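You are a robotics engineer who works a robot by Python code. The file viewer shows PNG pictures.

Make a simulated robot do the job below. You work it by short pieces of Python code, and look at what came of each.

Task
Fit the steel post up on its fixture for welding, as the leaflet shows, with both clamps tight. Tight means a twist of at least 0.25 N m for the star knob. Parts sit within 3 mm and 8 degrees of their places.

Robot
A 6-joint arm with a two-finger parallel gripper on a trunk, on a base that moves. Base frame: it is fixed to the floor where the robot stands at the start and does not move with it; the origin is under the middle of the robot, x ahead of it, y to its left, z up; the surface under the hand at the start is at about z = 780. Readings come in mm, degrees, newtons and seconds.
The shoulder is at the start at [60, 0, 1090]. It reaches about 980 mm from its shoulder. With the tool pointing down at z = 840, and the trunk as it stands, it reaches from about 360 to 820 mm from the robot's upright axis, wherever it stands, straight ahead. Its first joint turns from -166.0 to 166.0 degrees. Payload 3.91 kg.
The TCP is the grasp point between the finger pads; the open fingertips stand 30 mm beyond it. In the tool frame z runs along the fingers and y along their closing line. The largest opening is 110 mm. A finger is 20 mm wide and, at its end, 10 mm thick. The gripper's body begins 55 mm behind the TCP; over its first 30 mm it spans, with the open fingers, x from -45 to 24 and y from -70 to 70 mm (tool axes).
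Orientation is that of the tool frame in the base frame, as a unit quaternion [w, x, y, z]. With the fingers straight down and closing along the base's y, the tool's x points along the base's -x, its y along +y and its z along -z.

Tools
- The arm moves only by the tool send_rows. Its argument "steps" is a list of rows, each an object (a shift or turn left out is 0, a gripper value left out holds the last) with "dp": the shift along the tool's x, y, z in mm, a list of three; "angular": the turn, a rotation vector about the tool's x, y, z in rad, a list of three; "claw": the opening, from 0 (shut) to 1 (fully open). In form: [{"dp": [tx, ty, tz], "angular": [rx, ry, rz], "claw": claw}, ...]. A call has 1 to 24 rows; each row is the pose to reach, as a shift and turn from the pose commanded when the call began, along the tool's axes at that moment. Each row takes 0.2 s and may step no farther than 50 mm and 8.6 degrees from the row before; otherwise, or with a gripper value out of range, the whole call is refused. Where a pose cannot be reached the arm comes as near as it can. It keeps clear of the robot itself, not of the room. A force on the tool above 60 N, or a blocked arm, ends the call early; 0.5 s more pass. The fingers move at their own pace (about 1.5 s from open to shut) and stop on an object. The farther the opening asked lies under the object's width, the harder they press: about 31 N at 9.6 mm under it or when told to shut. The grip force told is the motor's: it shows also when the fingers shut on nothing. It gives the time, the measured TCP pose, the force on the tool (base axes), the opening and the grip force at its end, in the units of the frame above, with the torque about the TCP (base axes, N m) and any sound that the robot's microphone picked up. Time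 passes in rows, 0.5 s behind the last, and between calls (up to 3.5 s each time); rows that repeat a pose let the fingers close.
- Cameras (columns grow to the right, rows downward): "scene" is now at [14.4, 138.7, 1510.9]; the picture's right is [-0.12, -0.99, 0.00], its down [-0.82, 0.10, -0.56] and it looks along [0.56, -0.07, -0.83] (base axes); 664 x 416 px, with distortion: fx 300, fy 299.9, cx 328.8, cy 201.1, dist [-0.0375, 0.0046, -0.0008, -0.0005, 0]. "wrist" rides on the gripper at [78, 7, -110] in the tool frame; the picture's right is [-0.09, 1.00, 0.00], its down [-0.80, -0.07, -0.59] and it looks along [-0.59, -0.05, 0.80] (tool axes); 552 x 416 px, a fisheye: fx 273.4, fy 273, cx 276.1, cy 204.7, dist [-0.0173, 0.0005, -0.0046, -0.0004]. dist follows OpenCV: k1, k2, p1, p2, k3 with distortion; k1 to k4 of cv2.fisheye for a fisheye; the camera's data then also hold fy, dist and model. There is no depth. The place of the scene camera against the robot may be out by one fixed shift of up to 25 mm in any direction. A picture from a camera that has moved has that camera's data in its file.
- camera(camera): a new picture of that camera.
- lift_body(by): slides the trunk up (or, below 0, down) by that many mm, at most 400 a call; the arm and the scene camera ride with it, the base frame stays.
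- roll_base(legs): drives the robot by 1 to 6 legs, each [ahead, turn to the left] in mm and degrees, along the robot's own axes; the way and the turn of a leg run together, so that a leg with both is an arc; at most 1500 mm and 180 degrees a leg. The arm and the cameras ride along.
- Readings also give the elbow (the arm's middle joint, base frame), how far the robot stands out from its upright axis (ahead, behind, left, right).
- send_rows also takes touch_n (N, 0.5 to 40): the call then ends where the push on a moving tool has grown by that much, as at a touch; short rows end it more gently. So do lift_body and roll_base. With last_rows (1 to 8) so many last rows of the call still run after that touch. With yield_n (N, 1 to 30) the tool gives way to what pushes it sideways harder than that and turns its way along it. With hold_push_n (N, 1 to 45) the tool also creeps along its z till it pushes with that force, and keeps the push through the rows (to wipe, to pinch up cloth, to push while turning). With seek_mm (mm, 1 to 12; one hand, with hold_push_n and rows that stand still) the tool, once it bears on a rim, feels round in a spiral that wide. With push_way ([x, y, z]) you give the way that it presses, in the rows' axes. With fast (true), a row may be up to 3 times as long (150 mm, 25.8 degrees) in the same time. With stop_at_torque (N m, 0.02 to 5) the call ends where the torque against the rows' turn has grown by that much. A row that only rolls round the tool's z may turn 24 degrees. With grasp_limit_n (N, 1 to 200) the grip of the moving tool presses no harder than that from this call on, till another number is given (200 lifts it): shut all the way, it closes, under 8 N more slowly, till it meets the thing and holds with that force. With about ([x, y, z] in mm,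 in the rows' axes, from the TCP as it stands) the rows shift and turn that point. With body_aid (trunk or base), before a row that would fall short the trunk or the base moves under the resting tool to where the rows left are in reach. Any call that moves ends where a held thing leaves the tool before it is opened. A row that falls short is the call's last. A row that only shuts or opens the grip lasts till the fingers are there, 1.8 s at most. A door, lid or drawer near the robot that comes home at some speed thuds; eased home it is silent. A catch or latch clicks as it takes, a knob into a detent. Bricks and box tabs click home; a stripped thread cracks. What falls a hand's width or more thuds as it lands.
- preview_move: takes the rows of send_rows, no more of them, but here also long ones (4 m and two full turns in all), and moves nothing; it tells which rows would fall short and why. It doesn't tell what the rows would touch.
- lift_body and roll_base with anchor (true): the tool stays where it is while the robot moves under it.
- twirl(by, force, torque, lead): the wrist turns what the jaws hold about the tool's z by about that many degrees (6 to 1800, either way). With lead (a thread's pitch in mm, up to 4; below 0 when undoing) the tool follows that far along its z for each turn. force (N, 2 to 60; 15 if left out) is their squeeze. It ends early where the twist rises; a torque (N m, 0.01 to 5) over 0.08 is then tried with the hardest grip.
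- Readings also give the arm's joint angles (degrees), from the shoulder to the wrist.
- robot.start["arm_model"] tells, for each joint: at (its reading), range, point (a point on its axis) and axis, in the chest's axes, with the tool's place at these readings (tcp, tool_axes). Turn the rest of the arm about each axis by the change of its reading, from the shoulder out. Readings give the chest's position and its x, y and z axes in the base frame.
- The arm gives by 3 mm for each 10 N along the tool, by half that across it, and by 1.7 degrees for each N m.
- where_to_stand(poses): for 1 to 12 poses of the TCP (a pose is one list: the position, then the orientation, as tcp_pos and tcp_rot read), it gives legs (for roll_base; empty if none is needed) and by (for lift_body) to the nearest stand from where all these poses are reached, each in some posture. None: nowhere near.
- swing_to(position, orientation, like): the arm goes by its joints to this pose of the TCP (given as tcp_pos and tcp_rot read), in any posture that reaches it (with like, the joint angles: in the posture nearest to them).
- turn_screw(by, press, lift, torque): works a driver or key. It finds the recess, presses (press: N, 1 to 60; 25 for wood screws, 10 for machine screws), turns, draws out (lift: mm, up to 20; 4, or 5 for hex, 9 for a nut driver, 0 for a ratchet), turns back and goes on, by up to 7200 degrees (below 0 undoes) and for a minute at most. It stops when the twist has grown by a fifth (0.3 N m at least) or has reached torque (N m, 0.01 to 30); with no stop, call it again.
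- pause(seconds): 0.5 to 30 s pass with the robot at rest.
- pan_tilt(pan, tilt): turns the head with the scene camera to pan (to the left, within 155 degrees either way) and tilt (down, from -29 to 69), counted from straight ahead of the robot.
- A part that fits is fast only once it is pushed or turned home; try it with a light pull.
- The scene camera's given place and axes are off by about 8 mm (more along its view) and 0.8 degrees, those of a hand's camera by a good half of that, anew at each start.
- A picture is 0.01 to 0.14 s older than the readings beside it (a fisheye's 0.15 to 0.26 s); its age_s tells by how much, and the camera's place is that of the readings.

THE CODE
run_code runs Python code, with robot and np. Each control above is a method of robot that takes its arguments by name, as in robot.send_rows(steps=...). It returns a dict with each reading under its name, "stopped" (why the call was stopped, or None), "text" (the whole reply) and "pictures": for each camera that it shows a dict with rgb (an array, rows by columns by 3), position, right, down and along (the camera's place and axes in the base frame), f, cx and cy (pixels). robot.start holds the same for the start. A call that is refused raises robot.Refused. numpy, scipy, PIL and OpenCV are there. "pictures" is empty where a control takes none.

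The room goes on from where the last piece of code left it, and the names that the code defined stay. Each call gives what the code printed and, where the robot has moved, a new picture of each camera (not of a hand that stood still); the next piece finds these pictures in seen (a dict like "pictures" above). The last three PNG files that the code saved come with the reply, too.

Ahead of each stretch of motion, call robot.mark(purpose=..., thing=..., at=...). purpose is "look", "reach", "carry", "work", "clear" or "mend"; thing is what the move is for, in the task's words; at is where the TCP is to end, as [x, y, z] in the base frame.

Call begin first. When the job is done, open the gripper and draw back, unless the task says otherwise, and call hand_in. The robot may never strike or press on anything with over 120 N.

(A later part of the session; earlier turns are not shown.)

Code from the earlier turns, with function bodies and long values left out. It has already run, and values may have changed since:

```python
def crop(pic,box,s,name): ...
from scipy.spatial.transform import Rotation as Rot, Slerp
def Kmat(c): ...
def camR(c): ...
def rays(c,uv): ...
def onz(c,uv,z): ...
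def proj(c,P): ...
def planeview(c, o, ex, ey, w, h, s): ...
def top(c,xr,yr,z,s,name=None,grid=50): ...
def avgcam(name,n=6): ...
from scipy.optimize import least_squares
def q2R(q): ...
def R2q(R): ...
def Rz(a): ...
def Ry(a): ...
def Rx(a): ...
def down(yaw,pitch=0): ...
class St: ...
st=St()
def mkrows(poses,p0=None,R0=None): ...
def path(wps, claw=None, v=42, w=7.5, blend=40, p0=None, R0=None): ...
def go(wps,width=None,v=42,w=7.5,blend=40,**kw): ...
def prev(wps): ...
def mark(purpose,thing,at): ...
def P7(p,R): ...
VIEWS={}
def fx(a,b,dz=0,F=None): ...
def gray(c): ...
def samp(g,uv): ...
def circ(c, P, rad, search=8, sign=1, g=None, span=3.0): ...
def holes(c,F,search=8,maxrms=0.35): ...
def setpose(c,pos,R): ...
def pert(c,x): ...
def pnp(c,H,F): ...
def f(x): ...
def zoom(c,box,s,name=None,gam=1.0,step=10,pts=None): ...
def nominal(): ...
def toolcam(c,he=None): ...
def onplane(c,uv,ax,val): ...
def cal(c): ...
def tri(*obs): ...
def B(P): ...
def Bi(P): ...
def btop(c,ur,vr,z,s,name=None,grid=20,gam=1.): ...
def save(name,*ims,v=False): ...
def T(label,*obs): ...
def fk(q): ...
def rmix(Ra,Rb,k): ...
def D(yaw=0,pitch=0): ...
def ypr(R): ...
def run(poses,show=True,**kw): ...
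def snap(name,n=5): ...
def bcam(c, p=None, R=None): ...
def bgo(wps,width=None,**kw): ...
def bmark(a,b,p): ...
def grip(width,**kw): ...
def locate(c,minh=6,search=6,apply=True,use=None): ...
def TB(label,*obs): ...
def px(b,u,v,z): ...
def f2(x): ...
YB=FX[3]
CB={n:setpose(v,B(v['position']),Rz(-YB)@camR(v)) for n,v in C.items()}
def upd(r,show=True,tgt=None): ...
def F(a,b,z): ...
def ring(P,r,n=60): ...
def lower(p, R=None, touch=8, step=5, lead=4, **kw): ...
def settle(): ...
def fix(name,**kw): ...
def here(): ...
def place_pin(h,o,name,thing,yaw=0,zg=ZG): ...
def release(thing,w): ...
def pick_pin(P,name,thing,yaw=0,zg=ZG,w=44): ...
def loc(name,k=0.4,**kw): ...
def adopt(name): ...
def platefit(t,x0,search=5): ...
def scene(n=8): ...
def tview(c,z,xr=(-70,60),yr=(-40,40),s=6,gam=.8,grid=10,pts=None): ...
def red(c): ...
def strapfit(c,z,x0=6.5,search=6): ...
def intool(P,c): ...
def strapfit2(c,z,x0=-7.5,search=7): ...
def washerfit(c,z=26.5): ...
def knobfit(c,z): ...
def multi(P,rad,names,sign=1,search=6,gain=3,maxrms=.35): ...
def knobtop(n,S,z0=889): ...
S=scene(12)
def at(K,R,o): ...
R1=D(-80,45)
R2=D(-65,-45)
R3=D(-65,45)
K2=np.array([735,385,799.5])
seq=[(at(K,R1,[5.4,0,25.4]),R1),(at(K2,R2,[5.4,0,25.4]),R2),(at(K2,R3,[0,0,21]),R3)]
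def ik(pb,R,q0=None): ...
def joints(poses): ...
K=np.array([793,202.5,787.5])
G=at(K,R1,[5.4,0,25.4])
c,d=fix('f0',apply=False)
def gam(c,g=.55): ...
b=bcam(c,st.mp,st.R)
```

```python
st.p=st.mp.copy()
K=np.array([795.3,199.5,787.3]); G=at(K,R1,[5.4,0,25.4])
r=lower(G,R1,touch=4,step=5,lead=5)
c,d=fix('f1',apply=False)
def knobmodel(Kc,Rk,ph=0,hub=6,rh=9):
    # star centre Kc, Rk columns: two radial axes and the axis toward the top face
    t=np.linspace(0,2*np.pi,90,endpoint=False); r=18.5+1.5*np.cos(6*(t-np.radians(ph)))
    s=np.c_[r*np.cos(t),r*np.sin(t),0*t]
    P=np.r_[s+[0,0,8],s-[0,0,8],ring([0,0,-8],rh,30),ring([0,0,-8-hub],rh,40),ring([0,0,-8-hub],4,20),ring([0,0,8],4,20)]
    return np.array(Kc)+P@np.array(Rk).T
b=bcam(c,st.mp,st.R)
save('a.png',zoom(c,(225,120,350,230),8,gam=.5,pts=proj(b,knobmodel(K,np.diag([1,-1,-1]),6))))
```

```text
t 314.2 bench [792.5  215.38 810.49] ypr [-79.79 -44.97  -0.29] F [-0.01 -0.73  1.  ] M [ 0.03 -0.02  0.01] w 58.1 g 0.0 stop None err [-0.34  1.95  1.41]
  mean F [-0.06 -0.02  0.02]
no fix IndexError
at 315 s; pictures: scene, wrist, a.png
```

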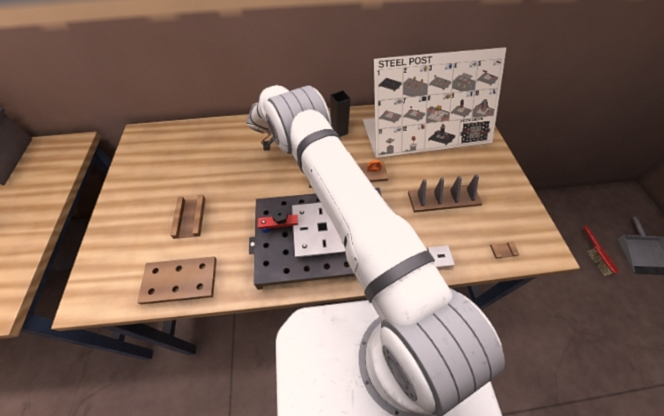

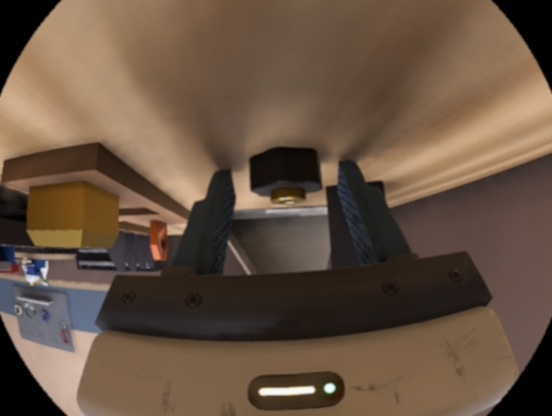

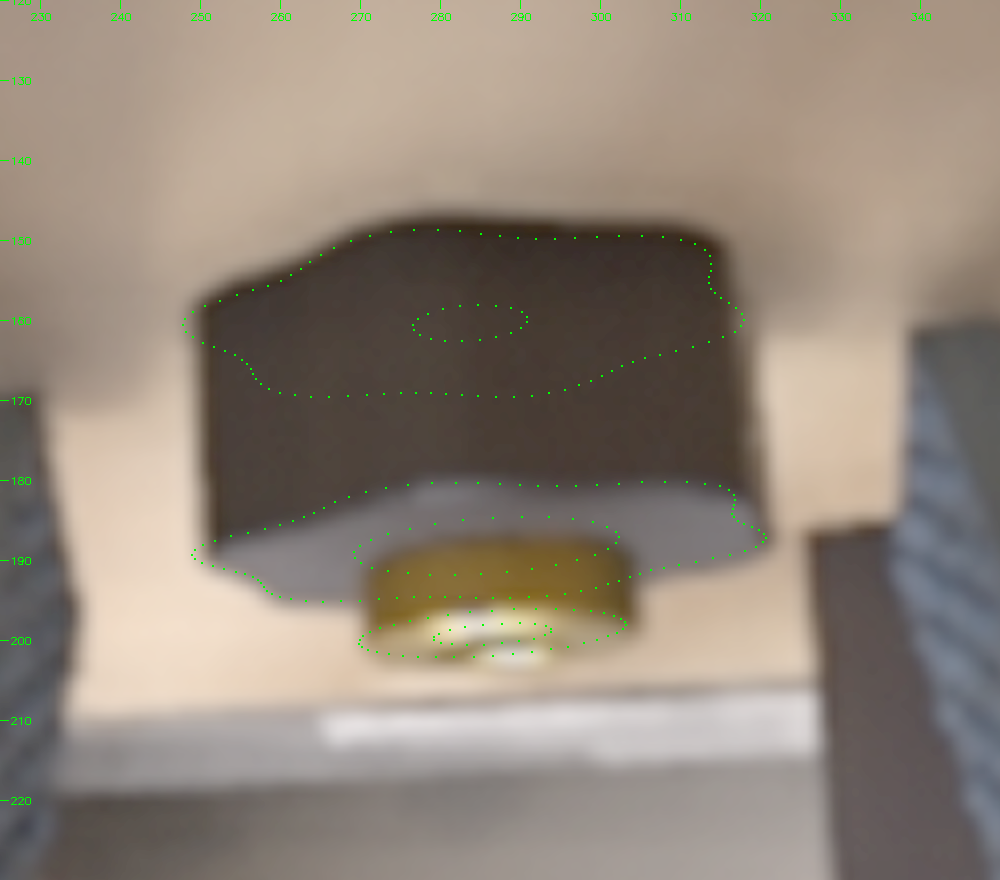

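```python
st.p=st.mp.copy()
r=run([(Bi(G+[0.5,0,-0.3]),R1,None)],touch_n=4)
r=grip(0,grasp_limit_n=15)
c,d=fix('f2',apply=False)
bgo([(here()+[0,0,14],None)],v=8)
c,d=fix('f3',apply=False)
pts=proj(toolcam(c),knobmodel([5.4,0,25.4],R1.T@Rz(YB)@np.diag([1,-1,-1]),6,7))
save('a.png',*[zoom(VIEWS[n],(235,130,340,220),7,gam=.5,pts=pts) for n in ('f2','f3')])
```

```text
t 315.3 bench [793.84 213.16 807.79] ypr [-79.79 -44.97  -0.29] F [-0.8  -0.12  0.9 ] M [-0.01  0.02  0.03] w 57.9 g 0.0 stop None err [ 0.5  -0.27 -0.99]
t 316.8 bench [794.01 211.44 807.59] ypr [-80.19 -45.31   0.24] F [-0.61 -0.79  0.2 ] M [0.03 0.01 0.02] w 38.1 g 14.7 stop None 
   ['mean force: [0.0, 0.17, 0.2]']
  mean F [ 0.09  0.07 -0.29]
no fix IndexError
t 318.7 bench [794.54 212.52 820.59] ypr [-80.04 -45.21   0.09] F [-0.54  0.06 -0.1 ] M [ 0.01 -0.02  0.  ] w 38.3 g 14.7 stop None err [ 1.05 -0.83 -1.89]
  mean F [-0.03  0.04 -0.16]
no fix IndexError
at 319 s; pictures: scene, wrist, a.png
```

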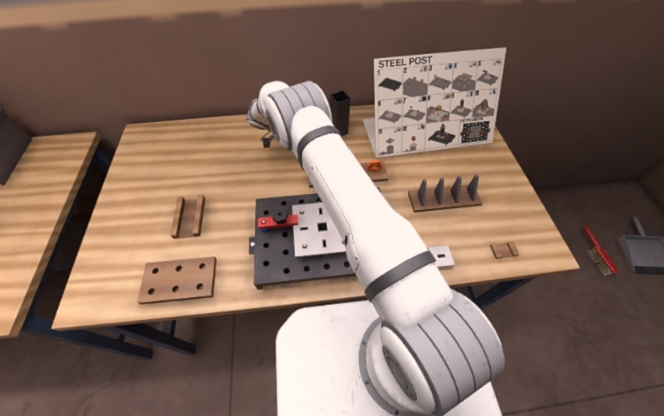

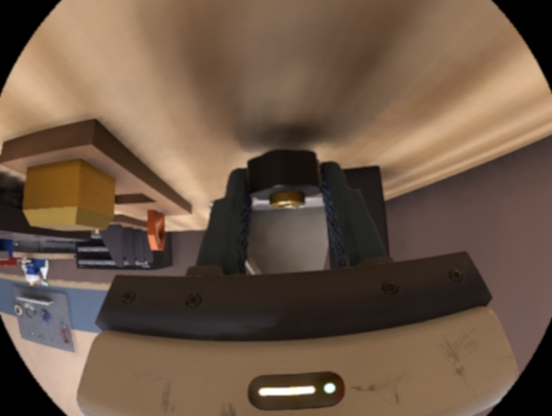

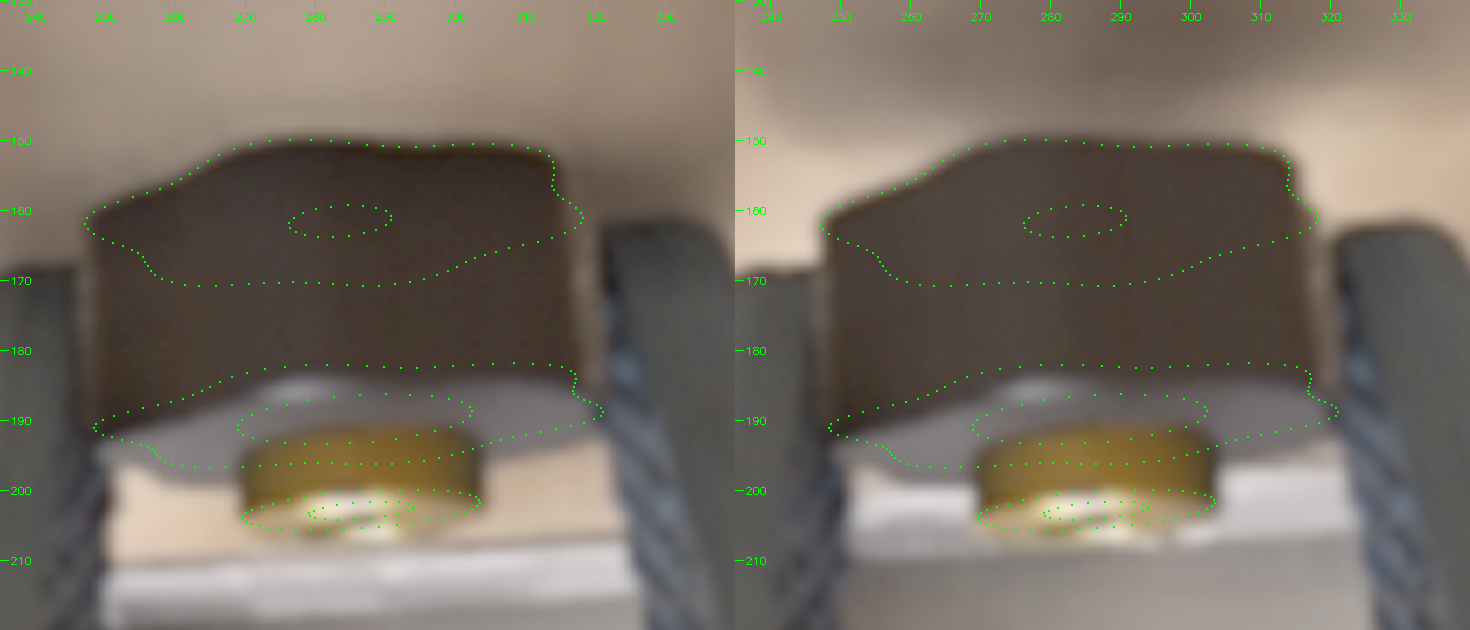

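```python
o1=[5.1,0,25.1]
W=[([772,290,812],D(-76,30)),([746,365,815],D(-68,-10)),([735,385,808],R2)]
r=bgo([(at(k,R,o1),R) for k,R in W],v=28,w=7)
c,d=fix('f4',apply=False)
save('a.png',zoom(c,(235,130,340,220),7,gam=.5,pts=pts))
if not r['stopped'] and st.r['width']>36:
    r=lower(at([735,385,795],R2,o1),R2,touch=3,step=2,lead=2)
    c,d=fix('f5',apply=False)
    save('a.png',*[zoom(VIEWS[n],(235,130,340,220),7,gam=.5,pts=pts) for n in ('f4','f5')])
```

```text
t 322.9 bench [743.49 364.62 821.59] ypr [-64.96  44.99  -0.15] F [-1.21 -0.13 -0.8 ] M [-0.06  0.03 -0.04] w 38.3 g 14.0 stop None err [-0.53 -1.03 -0.55]
  mean F [ 0.26 -0.01 -0.84]
locate n 5 rms 0.02 tcp [743.4  364.7  822.15] ypr [-64.87  45.14   0.05] vs est [-0.47 -0.64  0.17] vs read [-0.48 -0.03  0.26]
t 325.1 bench [744.07 365.92 809.69] ypr [-64.92  44.91  -0.06] F [-0.12  0.07  0.  ] M [-0.01  0.01  0.  ] w 38.2 g 13.8 stop None err [0.04 0.27 0.55]
  mean F [ 0.1   0.44 -0.35]
locate n 2 rms 0.00 tcp [743.89 365.64 809.31] ypr [-64.83  44.98  -0.08] vs est [-0.15 -0.09  0.  ] vs read [-0.18 -0.28 -0.58]
at 326 s; pictures: scene, wrist, a.png
```

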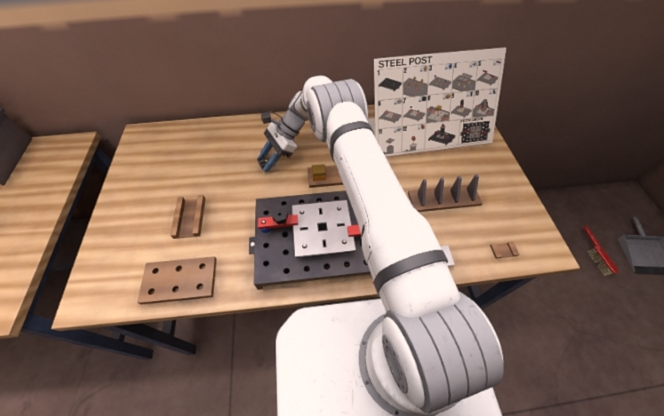

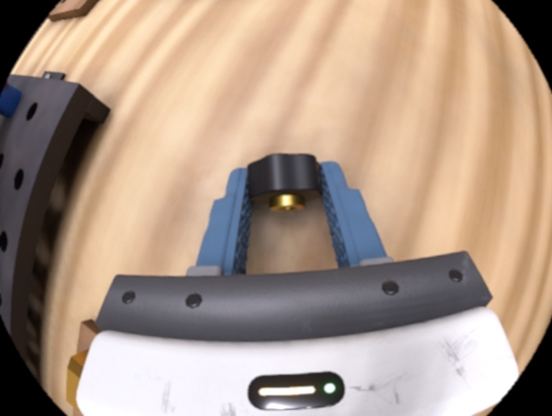

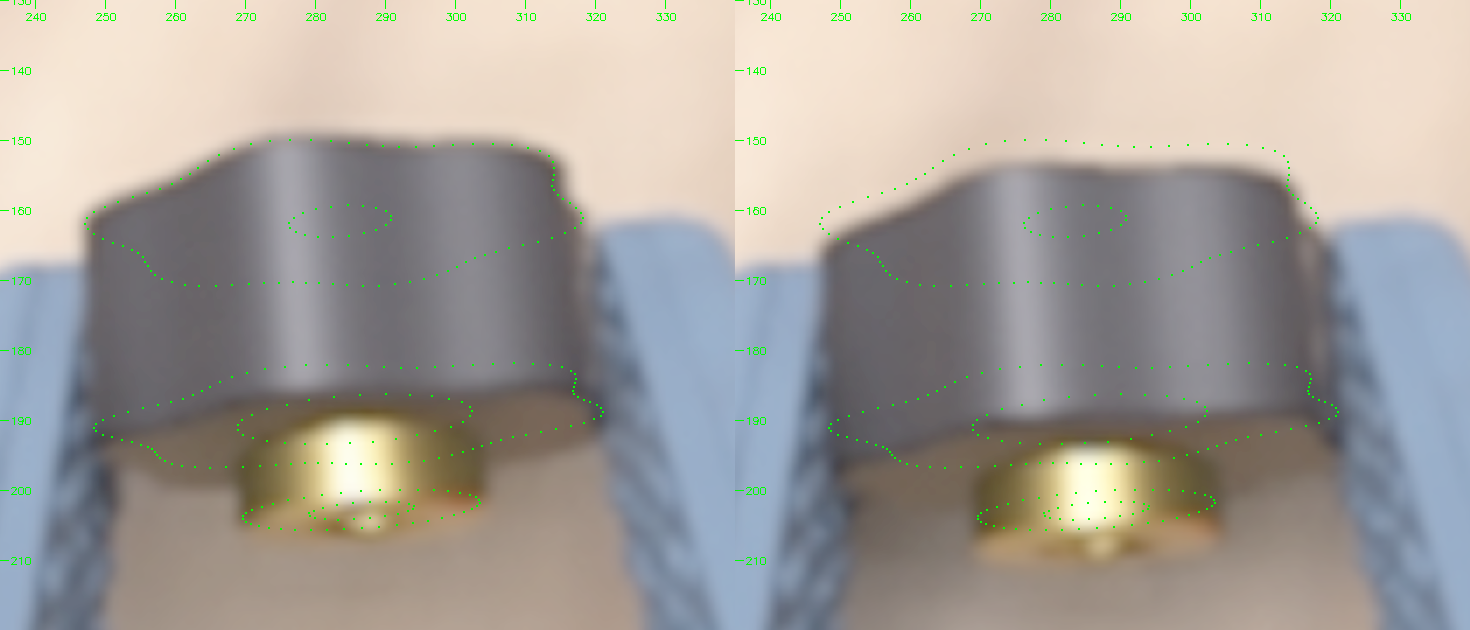

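```python
r=grip(46)
c,d=fix('f6',apply=False)
b=bcam(c,st.mp,st.R)
Rk=Rz(115)@np.array([[0,0,1],[1,0,0],[0,1,0.]])   # axis toward azimuth 115
Kc=np.array([735,385,799.3])+Rz(115)@[-1.5,0,0]
def knobmodel(Kc,Rk,ph=0,hub=6,rh=9,h=9):
    t=np.linspace(0,2*np.pi,90,endpoint=False); r=18.4+1.4*np.cos(6*(t-np.radians(ph)))
    s=np.c_[r*np.cos(t),r*np.sin(t),0*t]
    P=np.r_[s+[0,0,h],s-[0,0,h],ring([0,0,-h],rh,30),ring([0,0,-h-hub],rh,40),ring([0,0,-h-hub],4,20),ring([0,0,h],4,20)]
    return np.array(Kc)+P@np.array(Rk).T
save('a.png',zoom(c,(225,120,350,230),8,gam=.5,pts=proj(b,knobmodel(Kc,Rk,15))))
```

```text
t 326.4 bench [744.36 366.   809.59] ypr [-64.92  44.91  -0.06] F [-0.13  0.48 -0.8 ] M [ 0.01  0.01 -0.01] w 46.2 g 0.1 stop None 
   ['mean force: [0.16, -0.06, -0.2]']
  mean F [-0.31  0.01 -0.06]
locate n 2 rms 0.00 tcp [744.1  365.79 809.32] ypr [-64.72  45.02   0.05] vs est [0.06 0.06 0.01] vs read [-0.16 -0.18 -0.27]
at 327 s; pictures: scene, wrist, a.png
```

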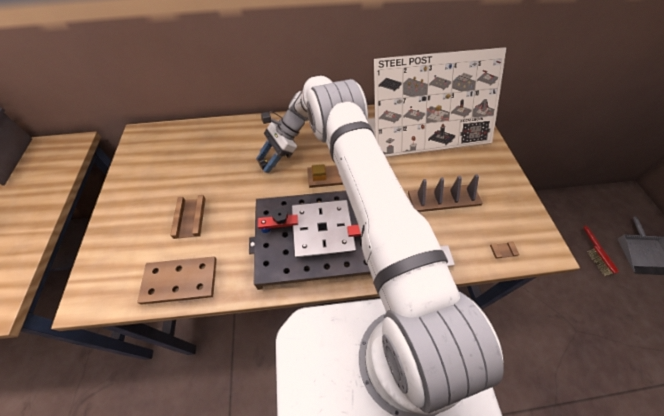

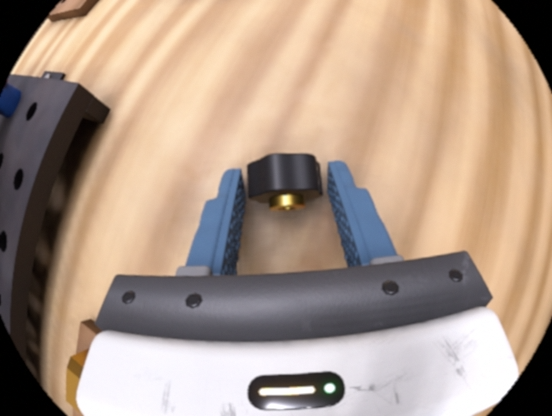

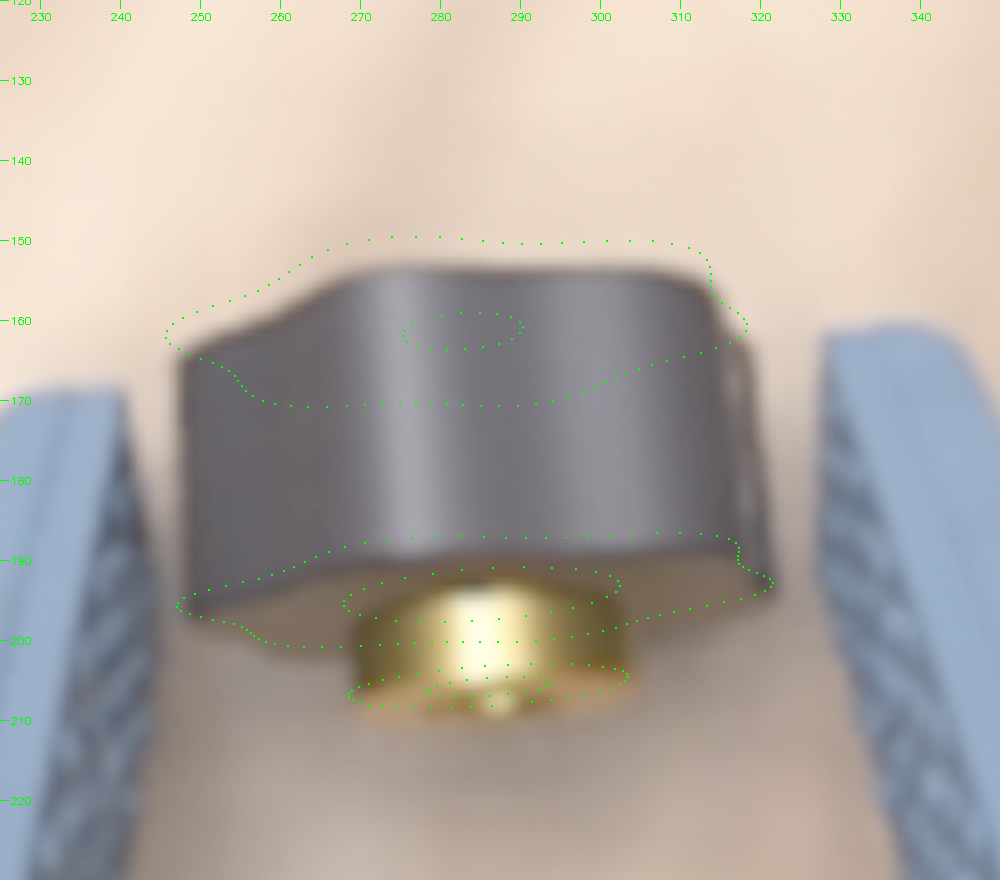

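```python
Kc=np.array([735,385,798.3])+Rz(115)@[-3,-0.2,0]; o2=np.array([0,0,21.5])
st.p=st.mp.copy()
bgo([(at(Kc,D(-65,a),o2),D(-65,a)) for a in (-22,0,22,45)],50,w=7.5)
c,d=fix('f7',apply=False)
b=bcam(c,st.mp,st.R)
save('a.png',zoom(c,(225,120,350,250),8,gam=.5,pts=proj(toolcam(c),knobmodel(o2,R3.T@Rz(YB)@Rk,15))))
```

```text
t 330.2 bench [730.4  394.72 812.99] ypr [-65.5  -44.65   0.58] F [-0.2   0.36  0.  ] M [ 0.01 -0.02 -0.01] w 50.0 g 0.1 stop None err [ 0.38 -1.42 -0.51]
  mean F [-0.29 -0.44 -0.14]
no fix IndexError
at 331 s; pictures: scene, wrist, a.png
```

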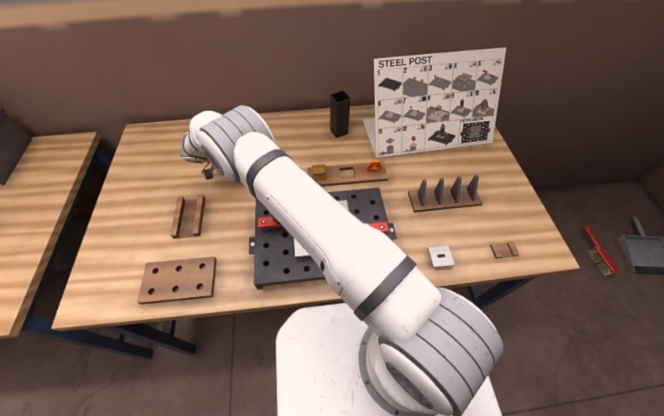

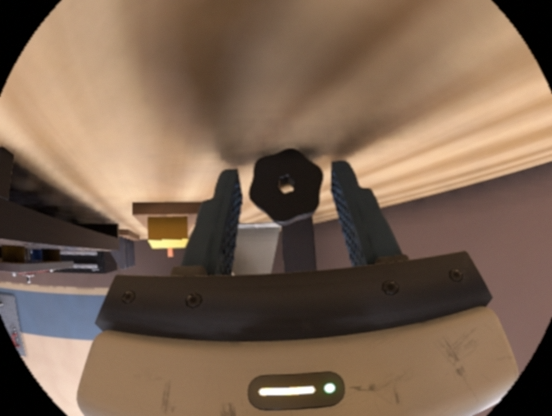

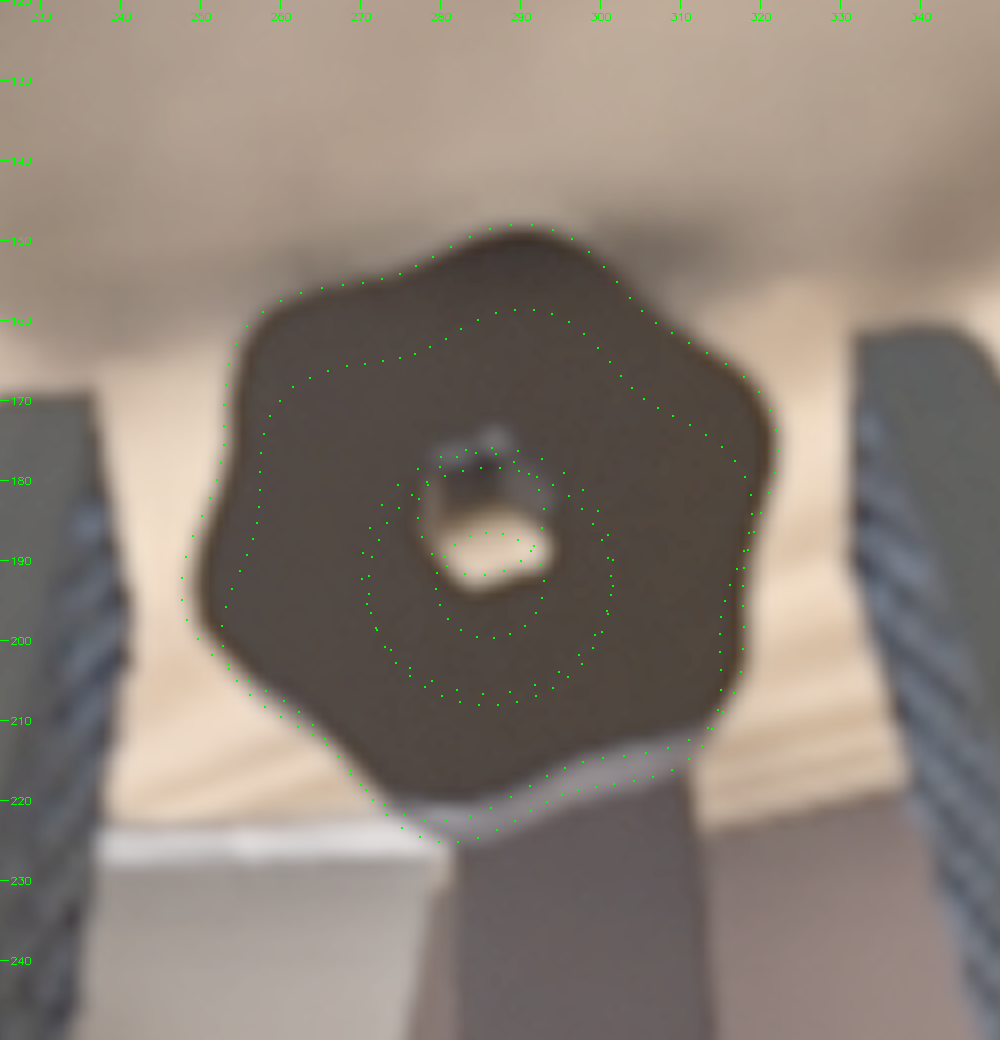

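```python
r=grip(0,grasp_limit_n=20); assert 36<r['width']<41
c,d=loc('f8',apply=False)
W=[(Kc+[0,0,10],35),(Kc+[-5,-5,16],0),(Kc+[-15,-12,25],-45)]
r=bgo([(at(k,D(-65,a),o2),D(-65,a)) for k,a in W],v=20,w=7)
c,d=fix('f9',apply=False)
pts=proj(toolcam(c),knobmodel(o2,R3.T@Rz(YB)@Rk,15))
save('a.png',*[zoom(VIEWS[n],(235,135,340,240),7,gam=.5,pts=pts) for n in ('f8','f9')])
```

```text
t 331.6 bench [730.8  396.28 813.99] ypr [-65.21 -45.07   0.34] F [ 0.66 -0.13  0.3 ] M [ 0.01  0.02 -0.03] w 37.8 g 17.8 stop None 
   ['mean force: [-0.2, -0.18, 0.31]']
no fix IndexError
t 334.9 bench [729.49 355.98 839.59] ypr [-64.88  44.65  -0.15] F [-1.07  0.12 -0.6 ] M [ 0.03  0.01 -0.04] w 37.8 g 17.0 stop None err [ 1.61 -0.61  1.09]
  mean F [-0.5  0.1 -0.1]
locate n 6 rms 0.03 tcp [728.   355.5  838.43] ypr [-64.93  44.92  -0.08] vs est [-0.36 -0.91 -0.4 ] vs read [-1.24 -0.62 -0.96]
at 335 s; pictures: scene, wrist, a.png
```

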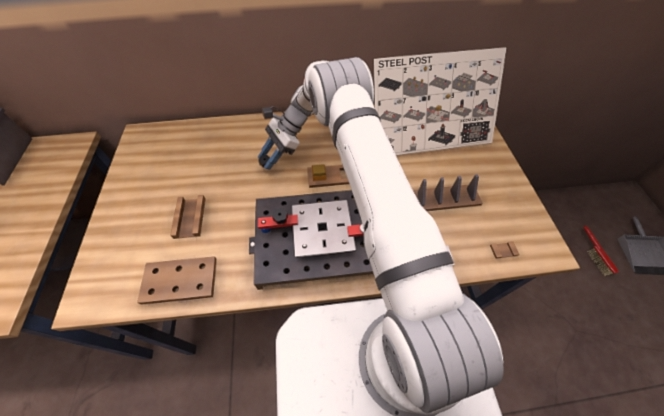

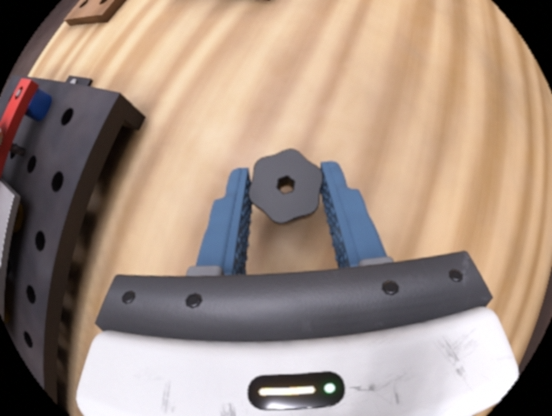

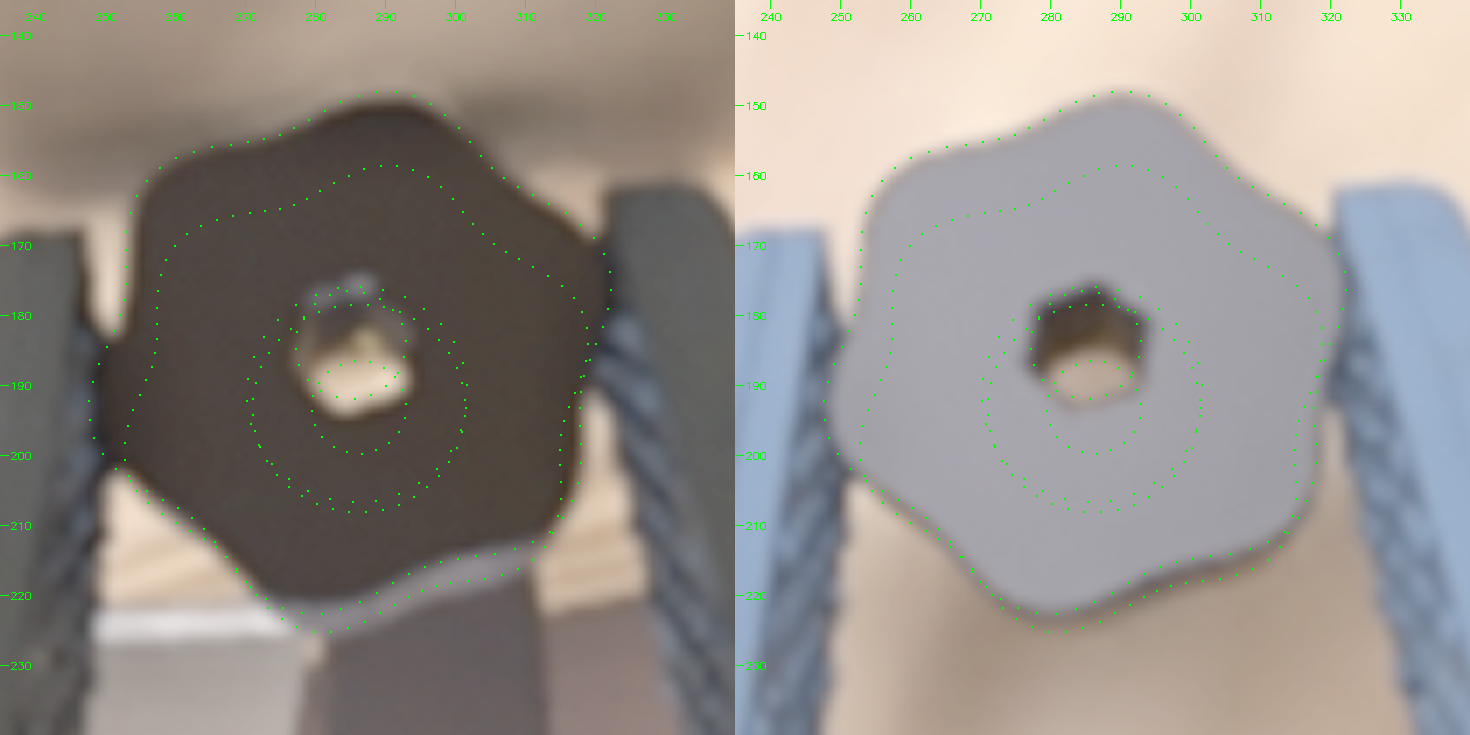

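```python
R4=D(-65,-45); o2=np.array([-0.6,0,22.0])
bmark('carry','star knob',at(F(-25,-105,61),R4,o2))
adopt('f9')
W=[[700,350,870],[640,285,912],F(-10,-92,90),F(-25,-105,74)]
r=bgo([(at(k,R4,o2),R4) for k in W],v=28,blend=30)
c,d=fix('m4')
pts=proj(toolcam(c),knobmodel(o2,R3.T@Rz(YB)@Rk,15))
print('knob centre',B(c['vp']+c['vR']@o2)-F(-25,-105,0))
save('a.png',zoom(c,(235,135,340,240),7,gam=.6,pts=pts),zoom(c,(270,170,305,205),21,gam=.6,pts=proj(d,ring(F(-25,-105,52),3.2))))
```

```text
t 339.5 bench [437.45  98.72 914.99] ypr [-64.8   45.25   0.2 ] F [ 1.27  0.66 -0.8 ] M [-0.04 -0.   -0.02] w 37.8 g 17.3 stop None err [-0.72  1.7   1.05]
  mean F [-0.04 -0.22 -0.6 ]
locate n 11 rms 0.04 tcp [437.01  98.22 914.13] ypr [-64.68  45.28   0.36] vs est [-0.95  0.69 -0.12] vs read [-0.44 -0.5  -0.56]
knob centre [-1.15  1.29 74.27]
at 340 s; pictures: scene, wrist, a.png
```

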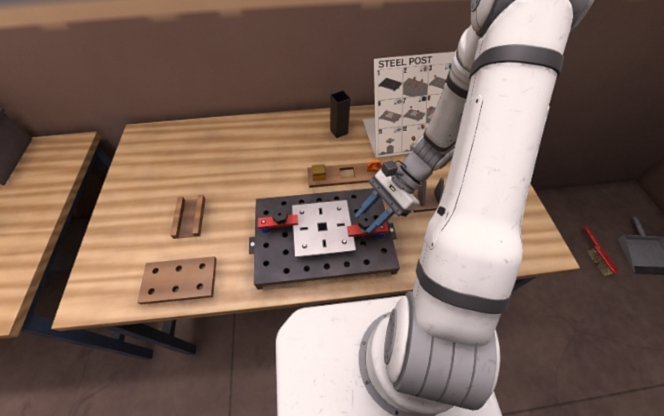

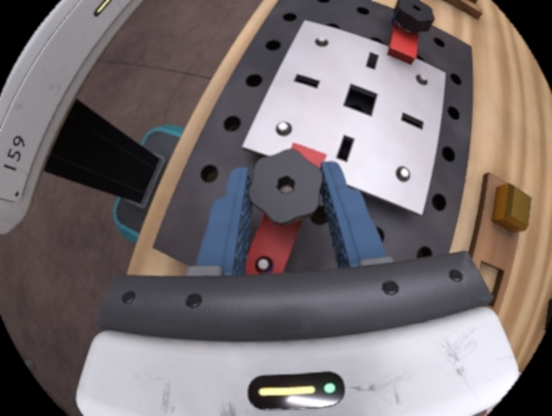

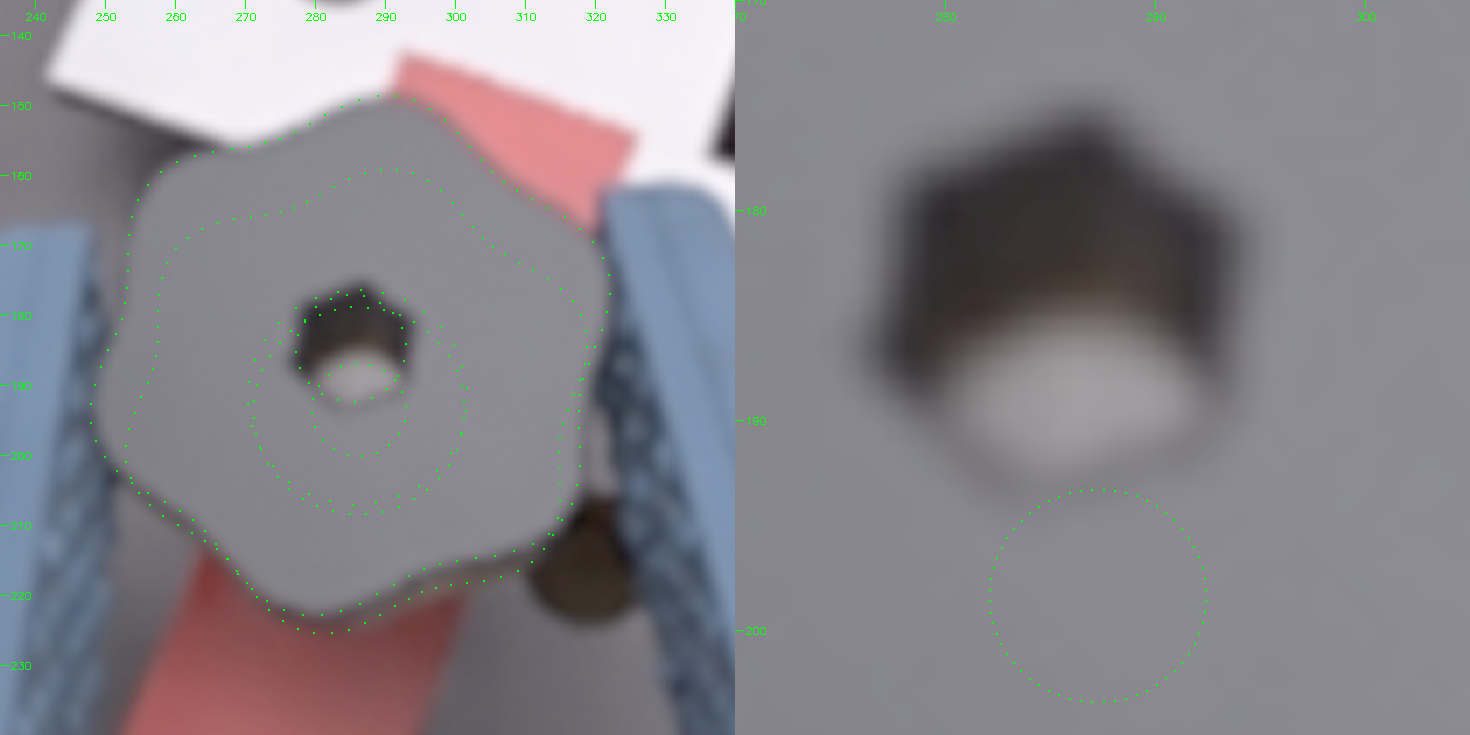

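```python
r=lower(at(F(-25,-105,59.5)+Rz(-65)@[0.4,0,0],R4,o2),R4,touch=4,step=2.5,lead=1)
c,d=fix('m5')
print('knob centre',B(c['vp']+c['vR']@o2)-F(-25,-105,0))
save('a.png',zoom(c,(235,135,340,240),7,gam=.6,pts=pts),zoom(c,(270,170,305,205),21,gam=.6,pts=proj(d,ring(F(-25,-105,52),3.2))))
```

```text
t 342.1 bench [437.23  97.16 899.67] ypr [-65.63  44.81  -0.27] F [-0.08  0.29  1.7 ] M [0.05 0.02 0.02] w 37.8 g 17.6 stop stopped in row 7: the force on the tool changed by as much as was asked; the commanded pose now lies on the row's line, as far along as the tool got 
   ["stopped in row 7: the force on the tool changed by as much as was asked; the commanded pose now lies on the row's line, as far along as the tool got"]
  mean F [-1.78 -0.23  0.75]
locate n 10 rms 0.04 tcp [437.92  97.02 899.8 ] ypr [-65.48  44.94  -0.05] vs est [ 0.69 -0.15  0.13] vs read [ 0.69 -0.15  0.13]
knob centre [-0.15  0.02 59.84]
at 343 s; pictures: scene, wrist, a.png
```

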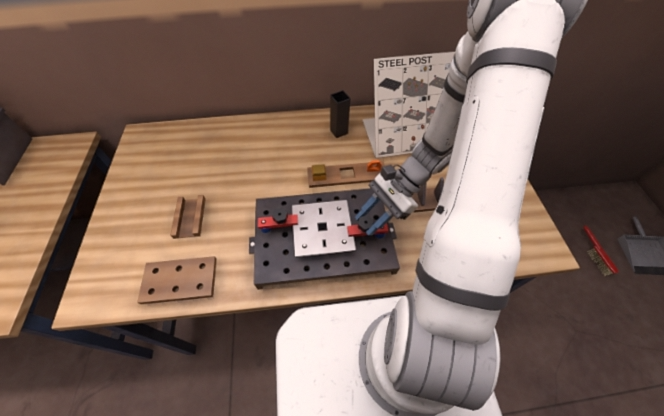

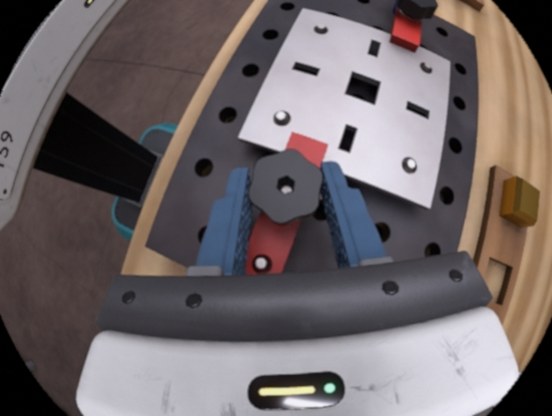

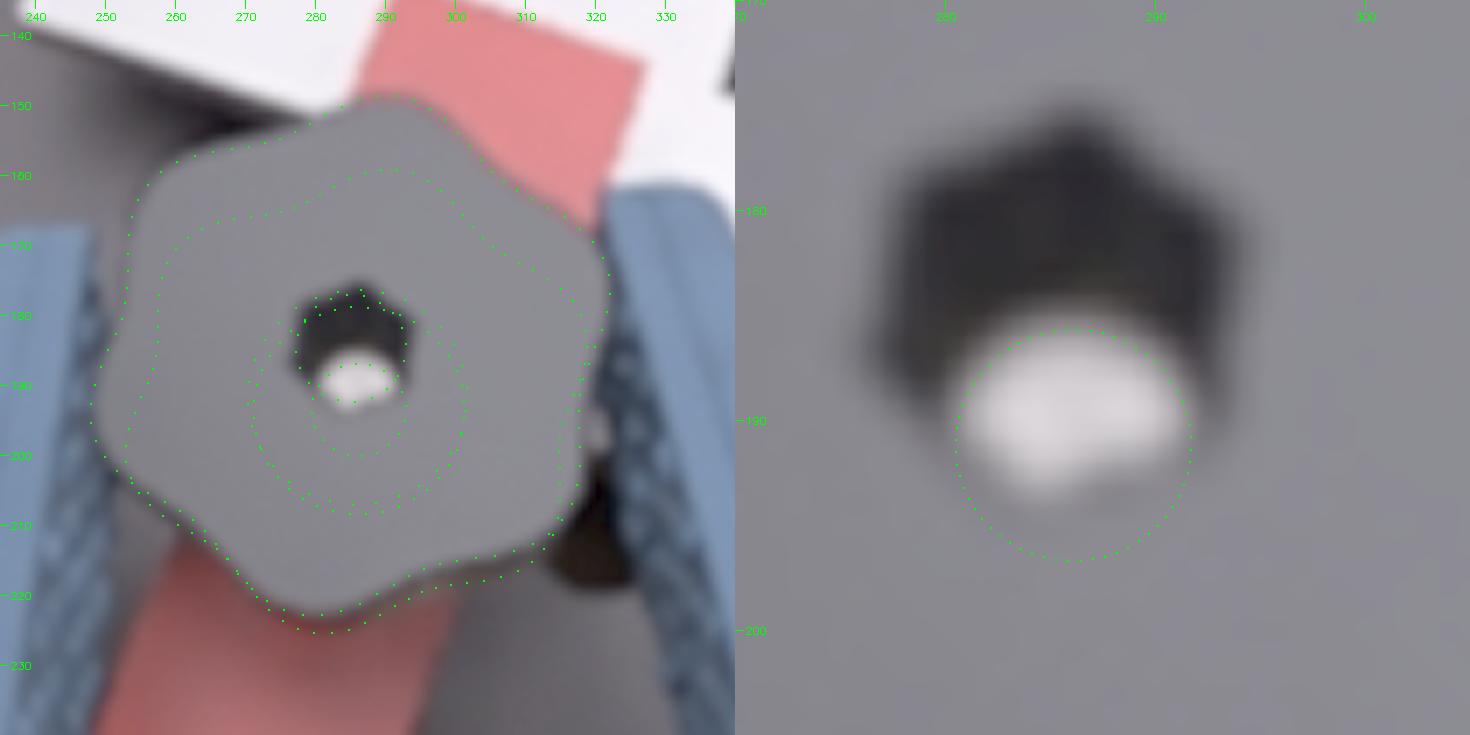

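```python
Kc=F(-25,-105,60)
bmark('reach','star knob',Kc+[0,0,23])
grip(56,grasp_limit_n=200)
bgo([(at(Kc,D(y,a),[0.3,0,z]),D(y,a)) for y,a,z in ((-55,-30,22),(-45,-15,22.5),(-35,0,23))],w=7)
c,d=fix('m6'); print(intool(F(-25,-105,52),c))
knobtop('m6',F(-25,-105,0),894)
save('a.png',tview(c,14,(-30,40),(-30,30),12,grid=5,gam=.55),zoom(VIEWS['m4'],(380,0,450,70),12,gam=.5,pts=proj(CB['m4'],np.r_[knobmodel(F(25,105,56),np.eye(3),42),ring(F(25,105,40),13),ring(F(25,105,36),13)])))
```

```text
t 343.3 bench [439.37  97.51 899.52] ypr [-65.46  44.89  -0.28] F [ 0.18 -0.26  0.2 ] M [ 0.03  0.02 -0.06] w 56.1 g 0.0 stop None 
   ['mean force: [-1.01, 0.49, 0.45]']
t 345.7 bench [433.97 109.92 907.02] ypr [-34.71  -0.25  -0.26] F [ 1.12 -0.31  0.2 ] M [ 0.   -0.04  0.03] w 56.1 g 0.0 stop None err [ 1.95 -0.64  0.06]
  mean F [-0.17  0.11  0.19]
locate n 3 rms 0.00 tcp [433.45 109.16 908.67] ypr [-34.67   0.52   0.54] vs est [ 0.84 -1.21  1.69] vs read [-0.81 -0.84  1.65]
[ 1.98  0.03 32.73]
m6 knob top [ -0.34  -0.48 895.88] (np.float64(4.169884214322668), np.float64(0.21598942035037808))
at 346 s; pictures: scene, wrist, a.png
```

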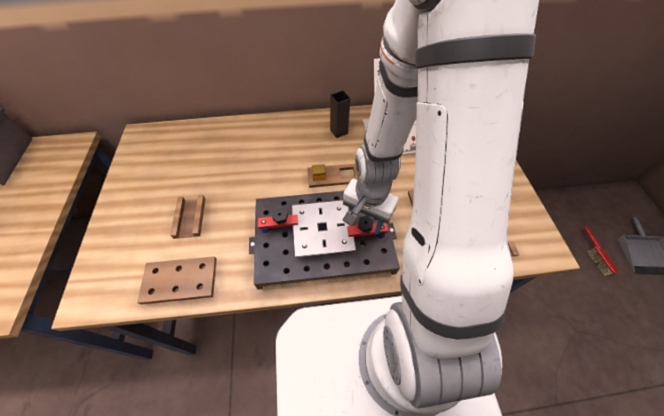

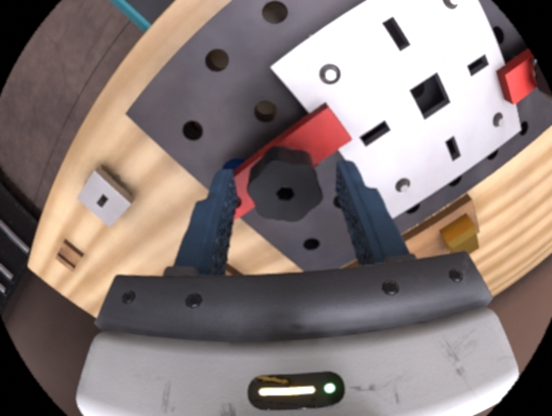

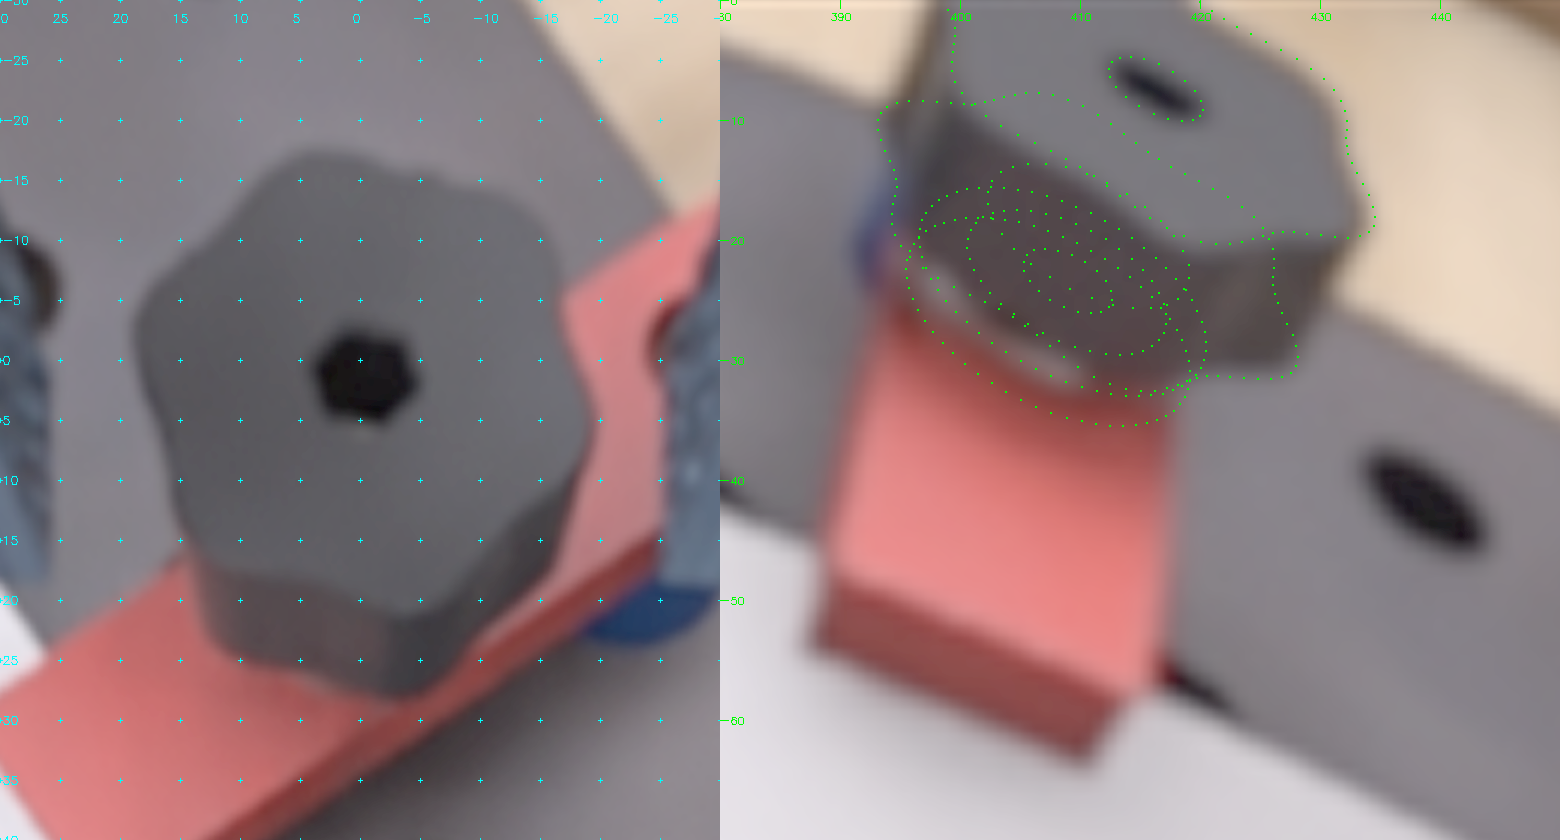

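```python
run([(st.p+st.R@np.array([1.3,-0.7,0]),st.R,None)])
bmark('work','star knob',F(-25,-105,78))
r=upd(robot.twirl(by=1800,force=20,torque=0.38,lead=1.25))
c,d=fix('m7',apply=False); knobtop('m7',F(-25,-105,0),889)
save('a.png',tview(c,14,(-30,40),(-30,30),12,grid=5,gam=.55))
```

```text
t 346.7 bench [431.88 111.11 905.72] ypr [-34.71  -0.25  -0.26] F [-1.09 -0.2  -0.2 ] M [ 0.02 -0.03  0.  ] w 56.1 g 0.1 stop None err [ 0.74  0.57 -1.26]
t 411.1 bench [431.27 111.05 902.42] ypr [ 3.16  0.04 -0.7 ] F [0.23 0.68 0.  ] M [ 0.    0.02 -0.02] w 58.0 g 0.0 stop the twist at the wrist rose to the torque asked for 
   ['mean force: [-0.07, 0.23, 0.04]', 'fingers rolled: 1402.0', 'strokes: 11', 'stopped: the twist at the wrist rose to the torque asked for']
  mean F [ 0.29 -0.28 -0.12]
locate n 11 rms 0.08 tcp [431.78 110.86 903.49] ypr [ 3.21  0.16 -0.54] vs est [ 0.51 -0.19  1.07] vs read [ 0.51 -0.19  1.07]
m7 knob top [ -0.     0.12 888.82] (np.float64(4.181482566618027), np.float64(0.2157930233897589))
at 412 s; pictures: scene, wrist, a.png
```

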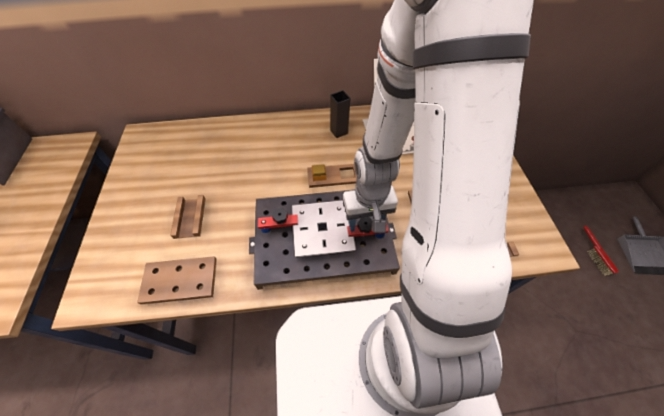

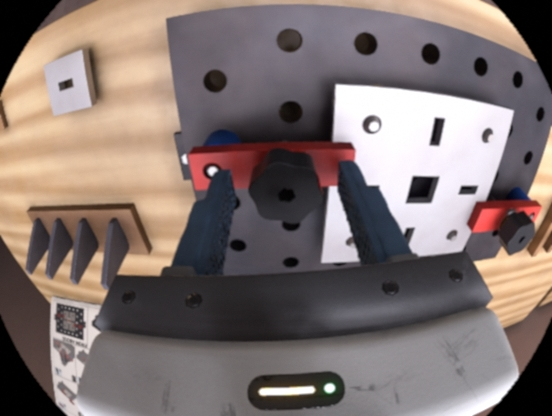

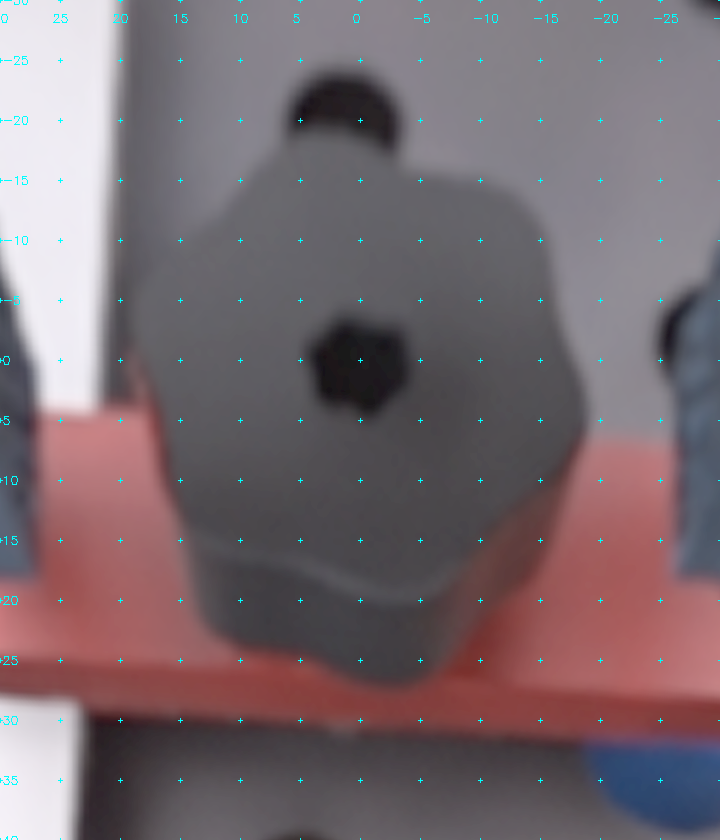

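```python
def box(cx,cy,z,a,b,yaw=0,step=1.5):
    P=[]
    for s in (-1,1):
        P+=[(x,s*b/2,0) for x in np.linspace(-a/2,a/2,int(a/step)+1)]+[(s*a/2,y,0) for y in np.linspace(-b/2,b/2,int(b/step)+1)]
    return np.array(P)@Rz(yaw).T+[cx,cy,z]
def show(names,P,s=None,g=.7,pad=10,size=420):
    ims=[]
    for n in names:
        cc=CB[n] if isinstance(n,str) else n; uv=proj(cc,P); lo=uv.min(0)-pad; hi=uv.max(0)+pad; m=(lo+hi)/2; w=(hi-lo).max()/2
        ims.append(zoom(cc,(m[0]-w,m[1]-w,m[0]+w,m[1]+w),size/(2*w),gam=g,pts=uv,step=20))
    return ims
gx,gy=672,198
P=np.r_[box(gx,gy,792,42,42),box(gx,gy,814,42,42),box(gx,gy,822,36,36)]
save('a.png',save(None,*show(['W3','W2','m2','m0'],P)),save(None,*show(['k0','f1','t2','m4'],P)),v=True)
```

```text
at 412 s; pictures: a.png
```

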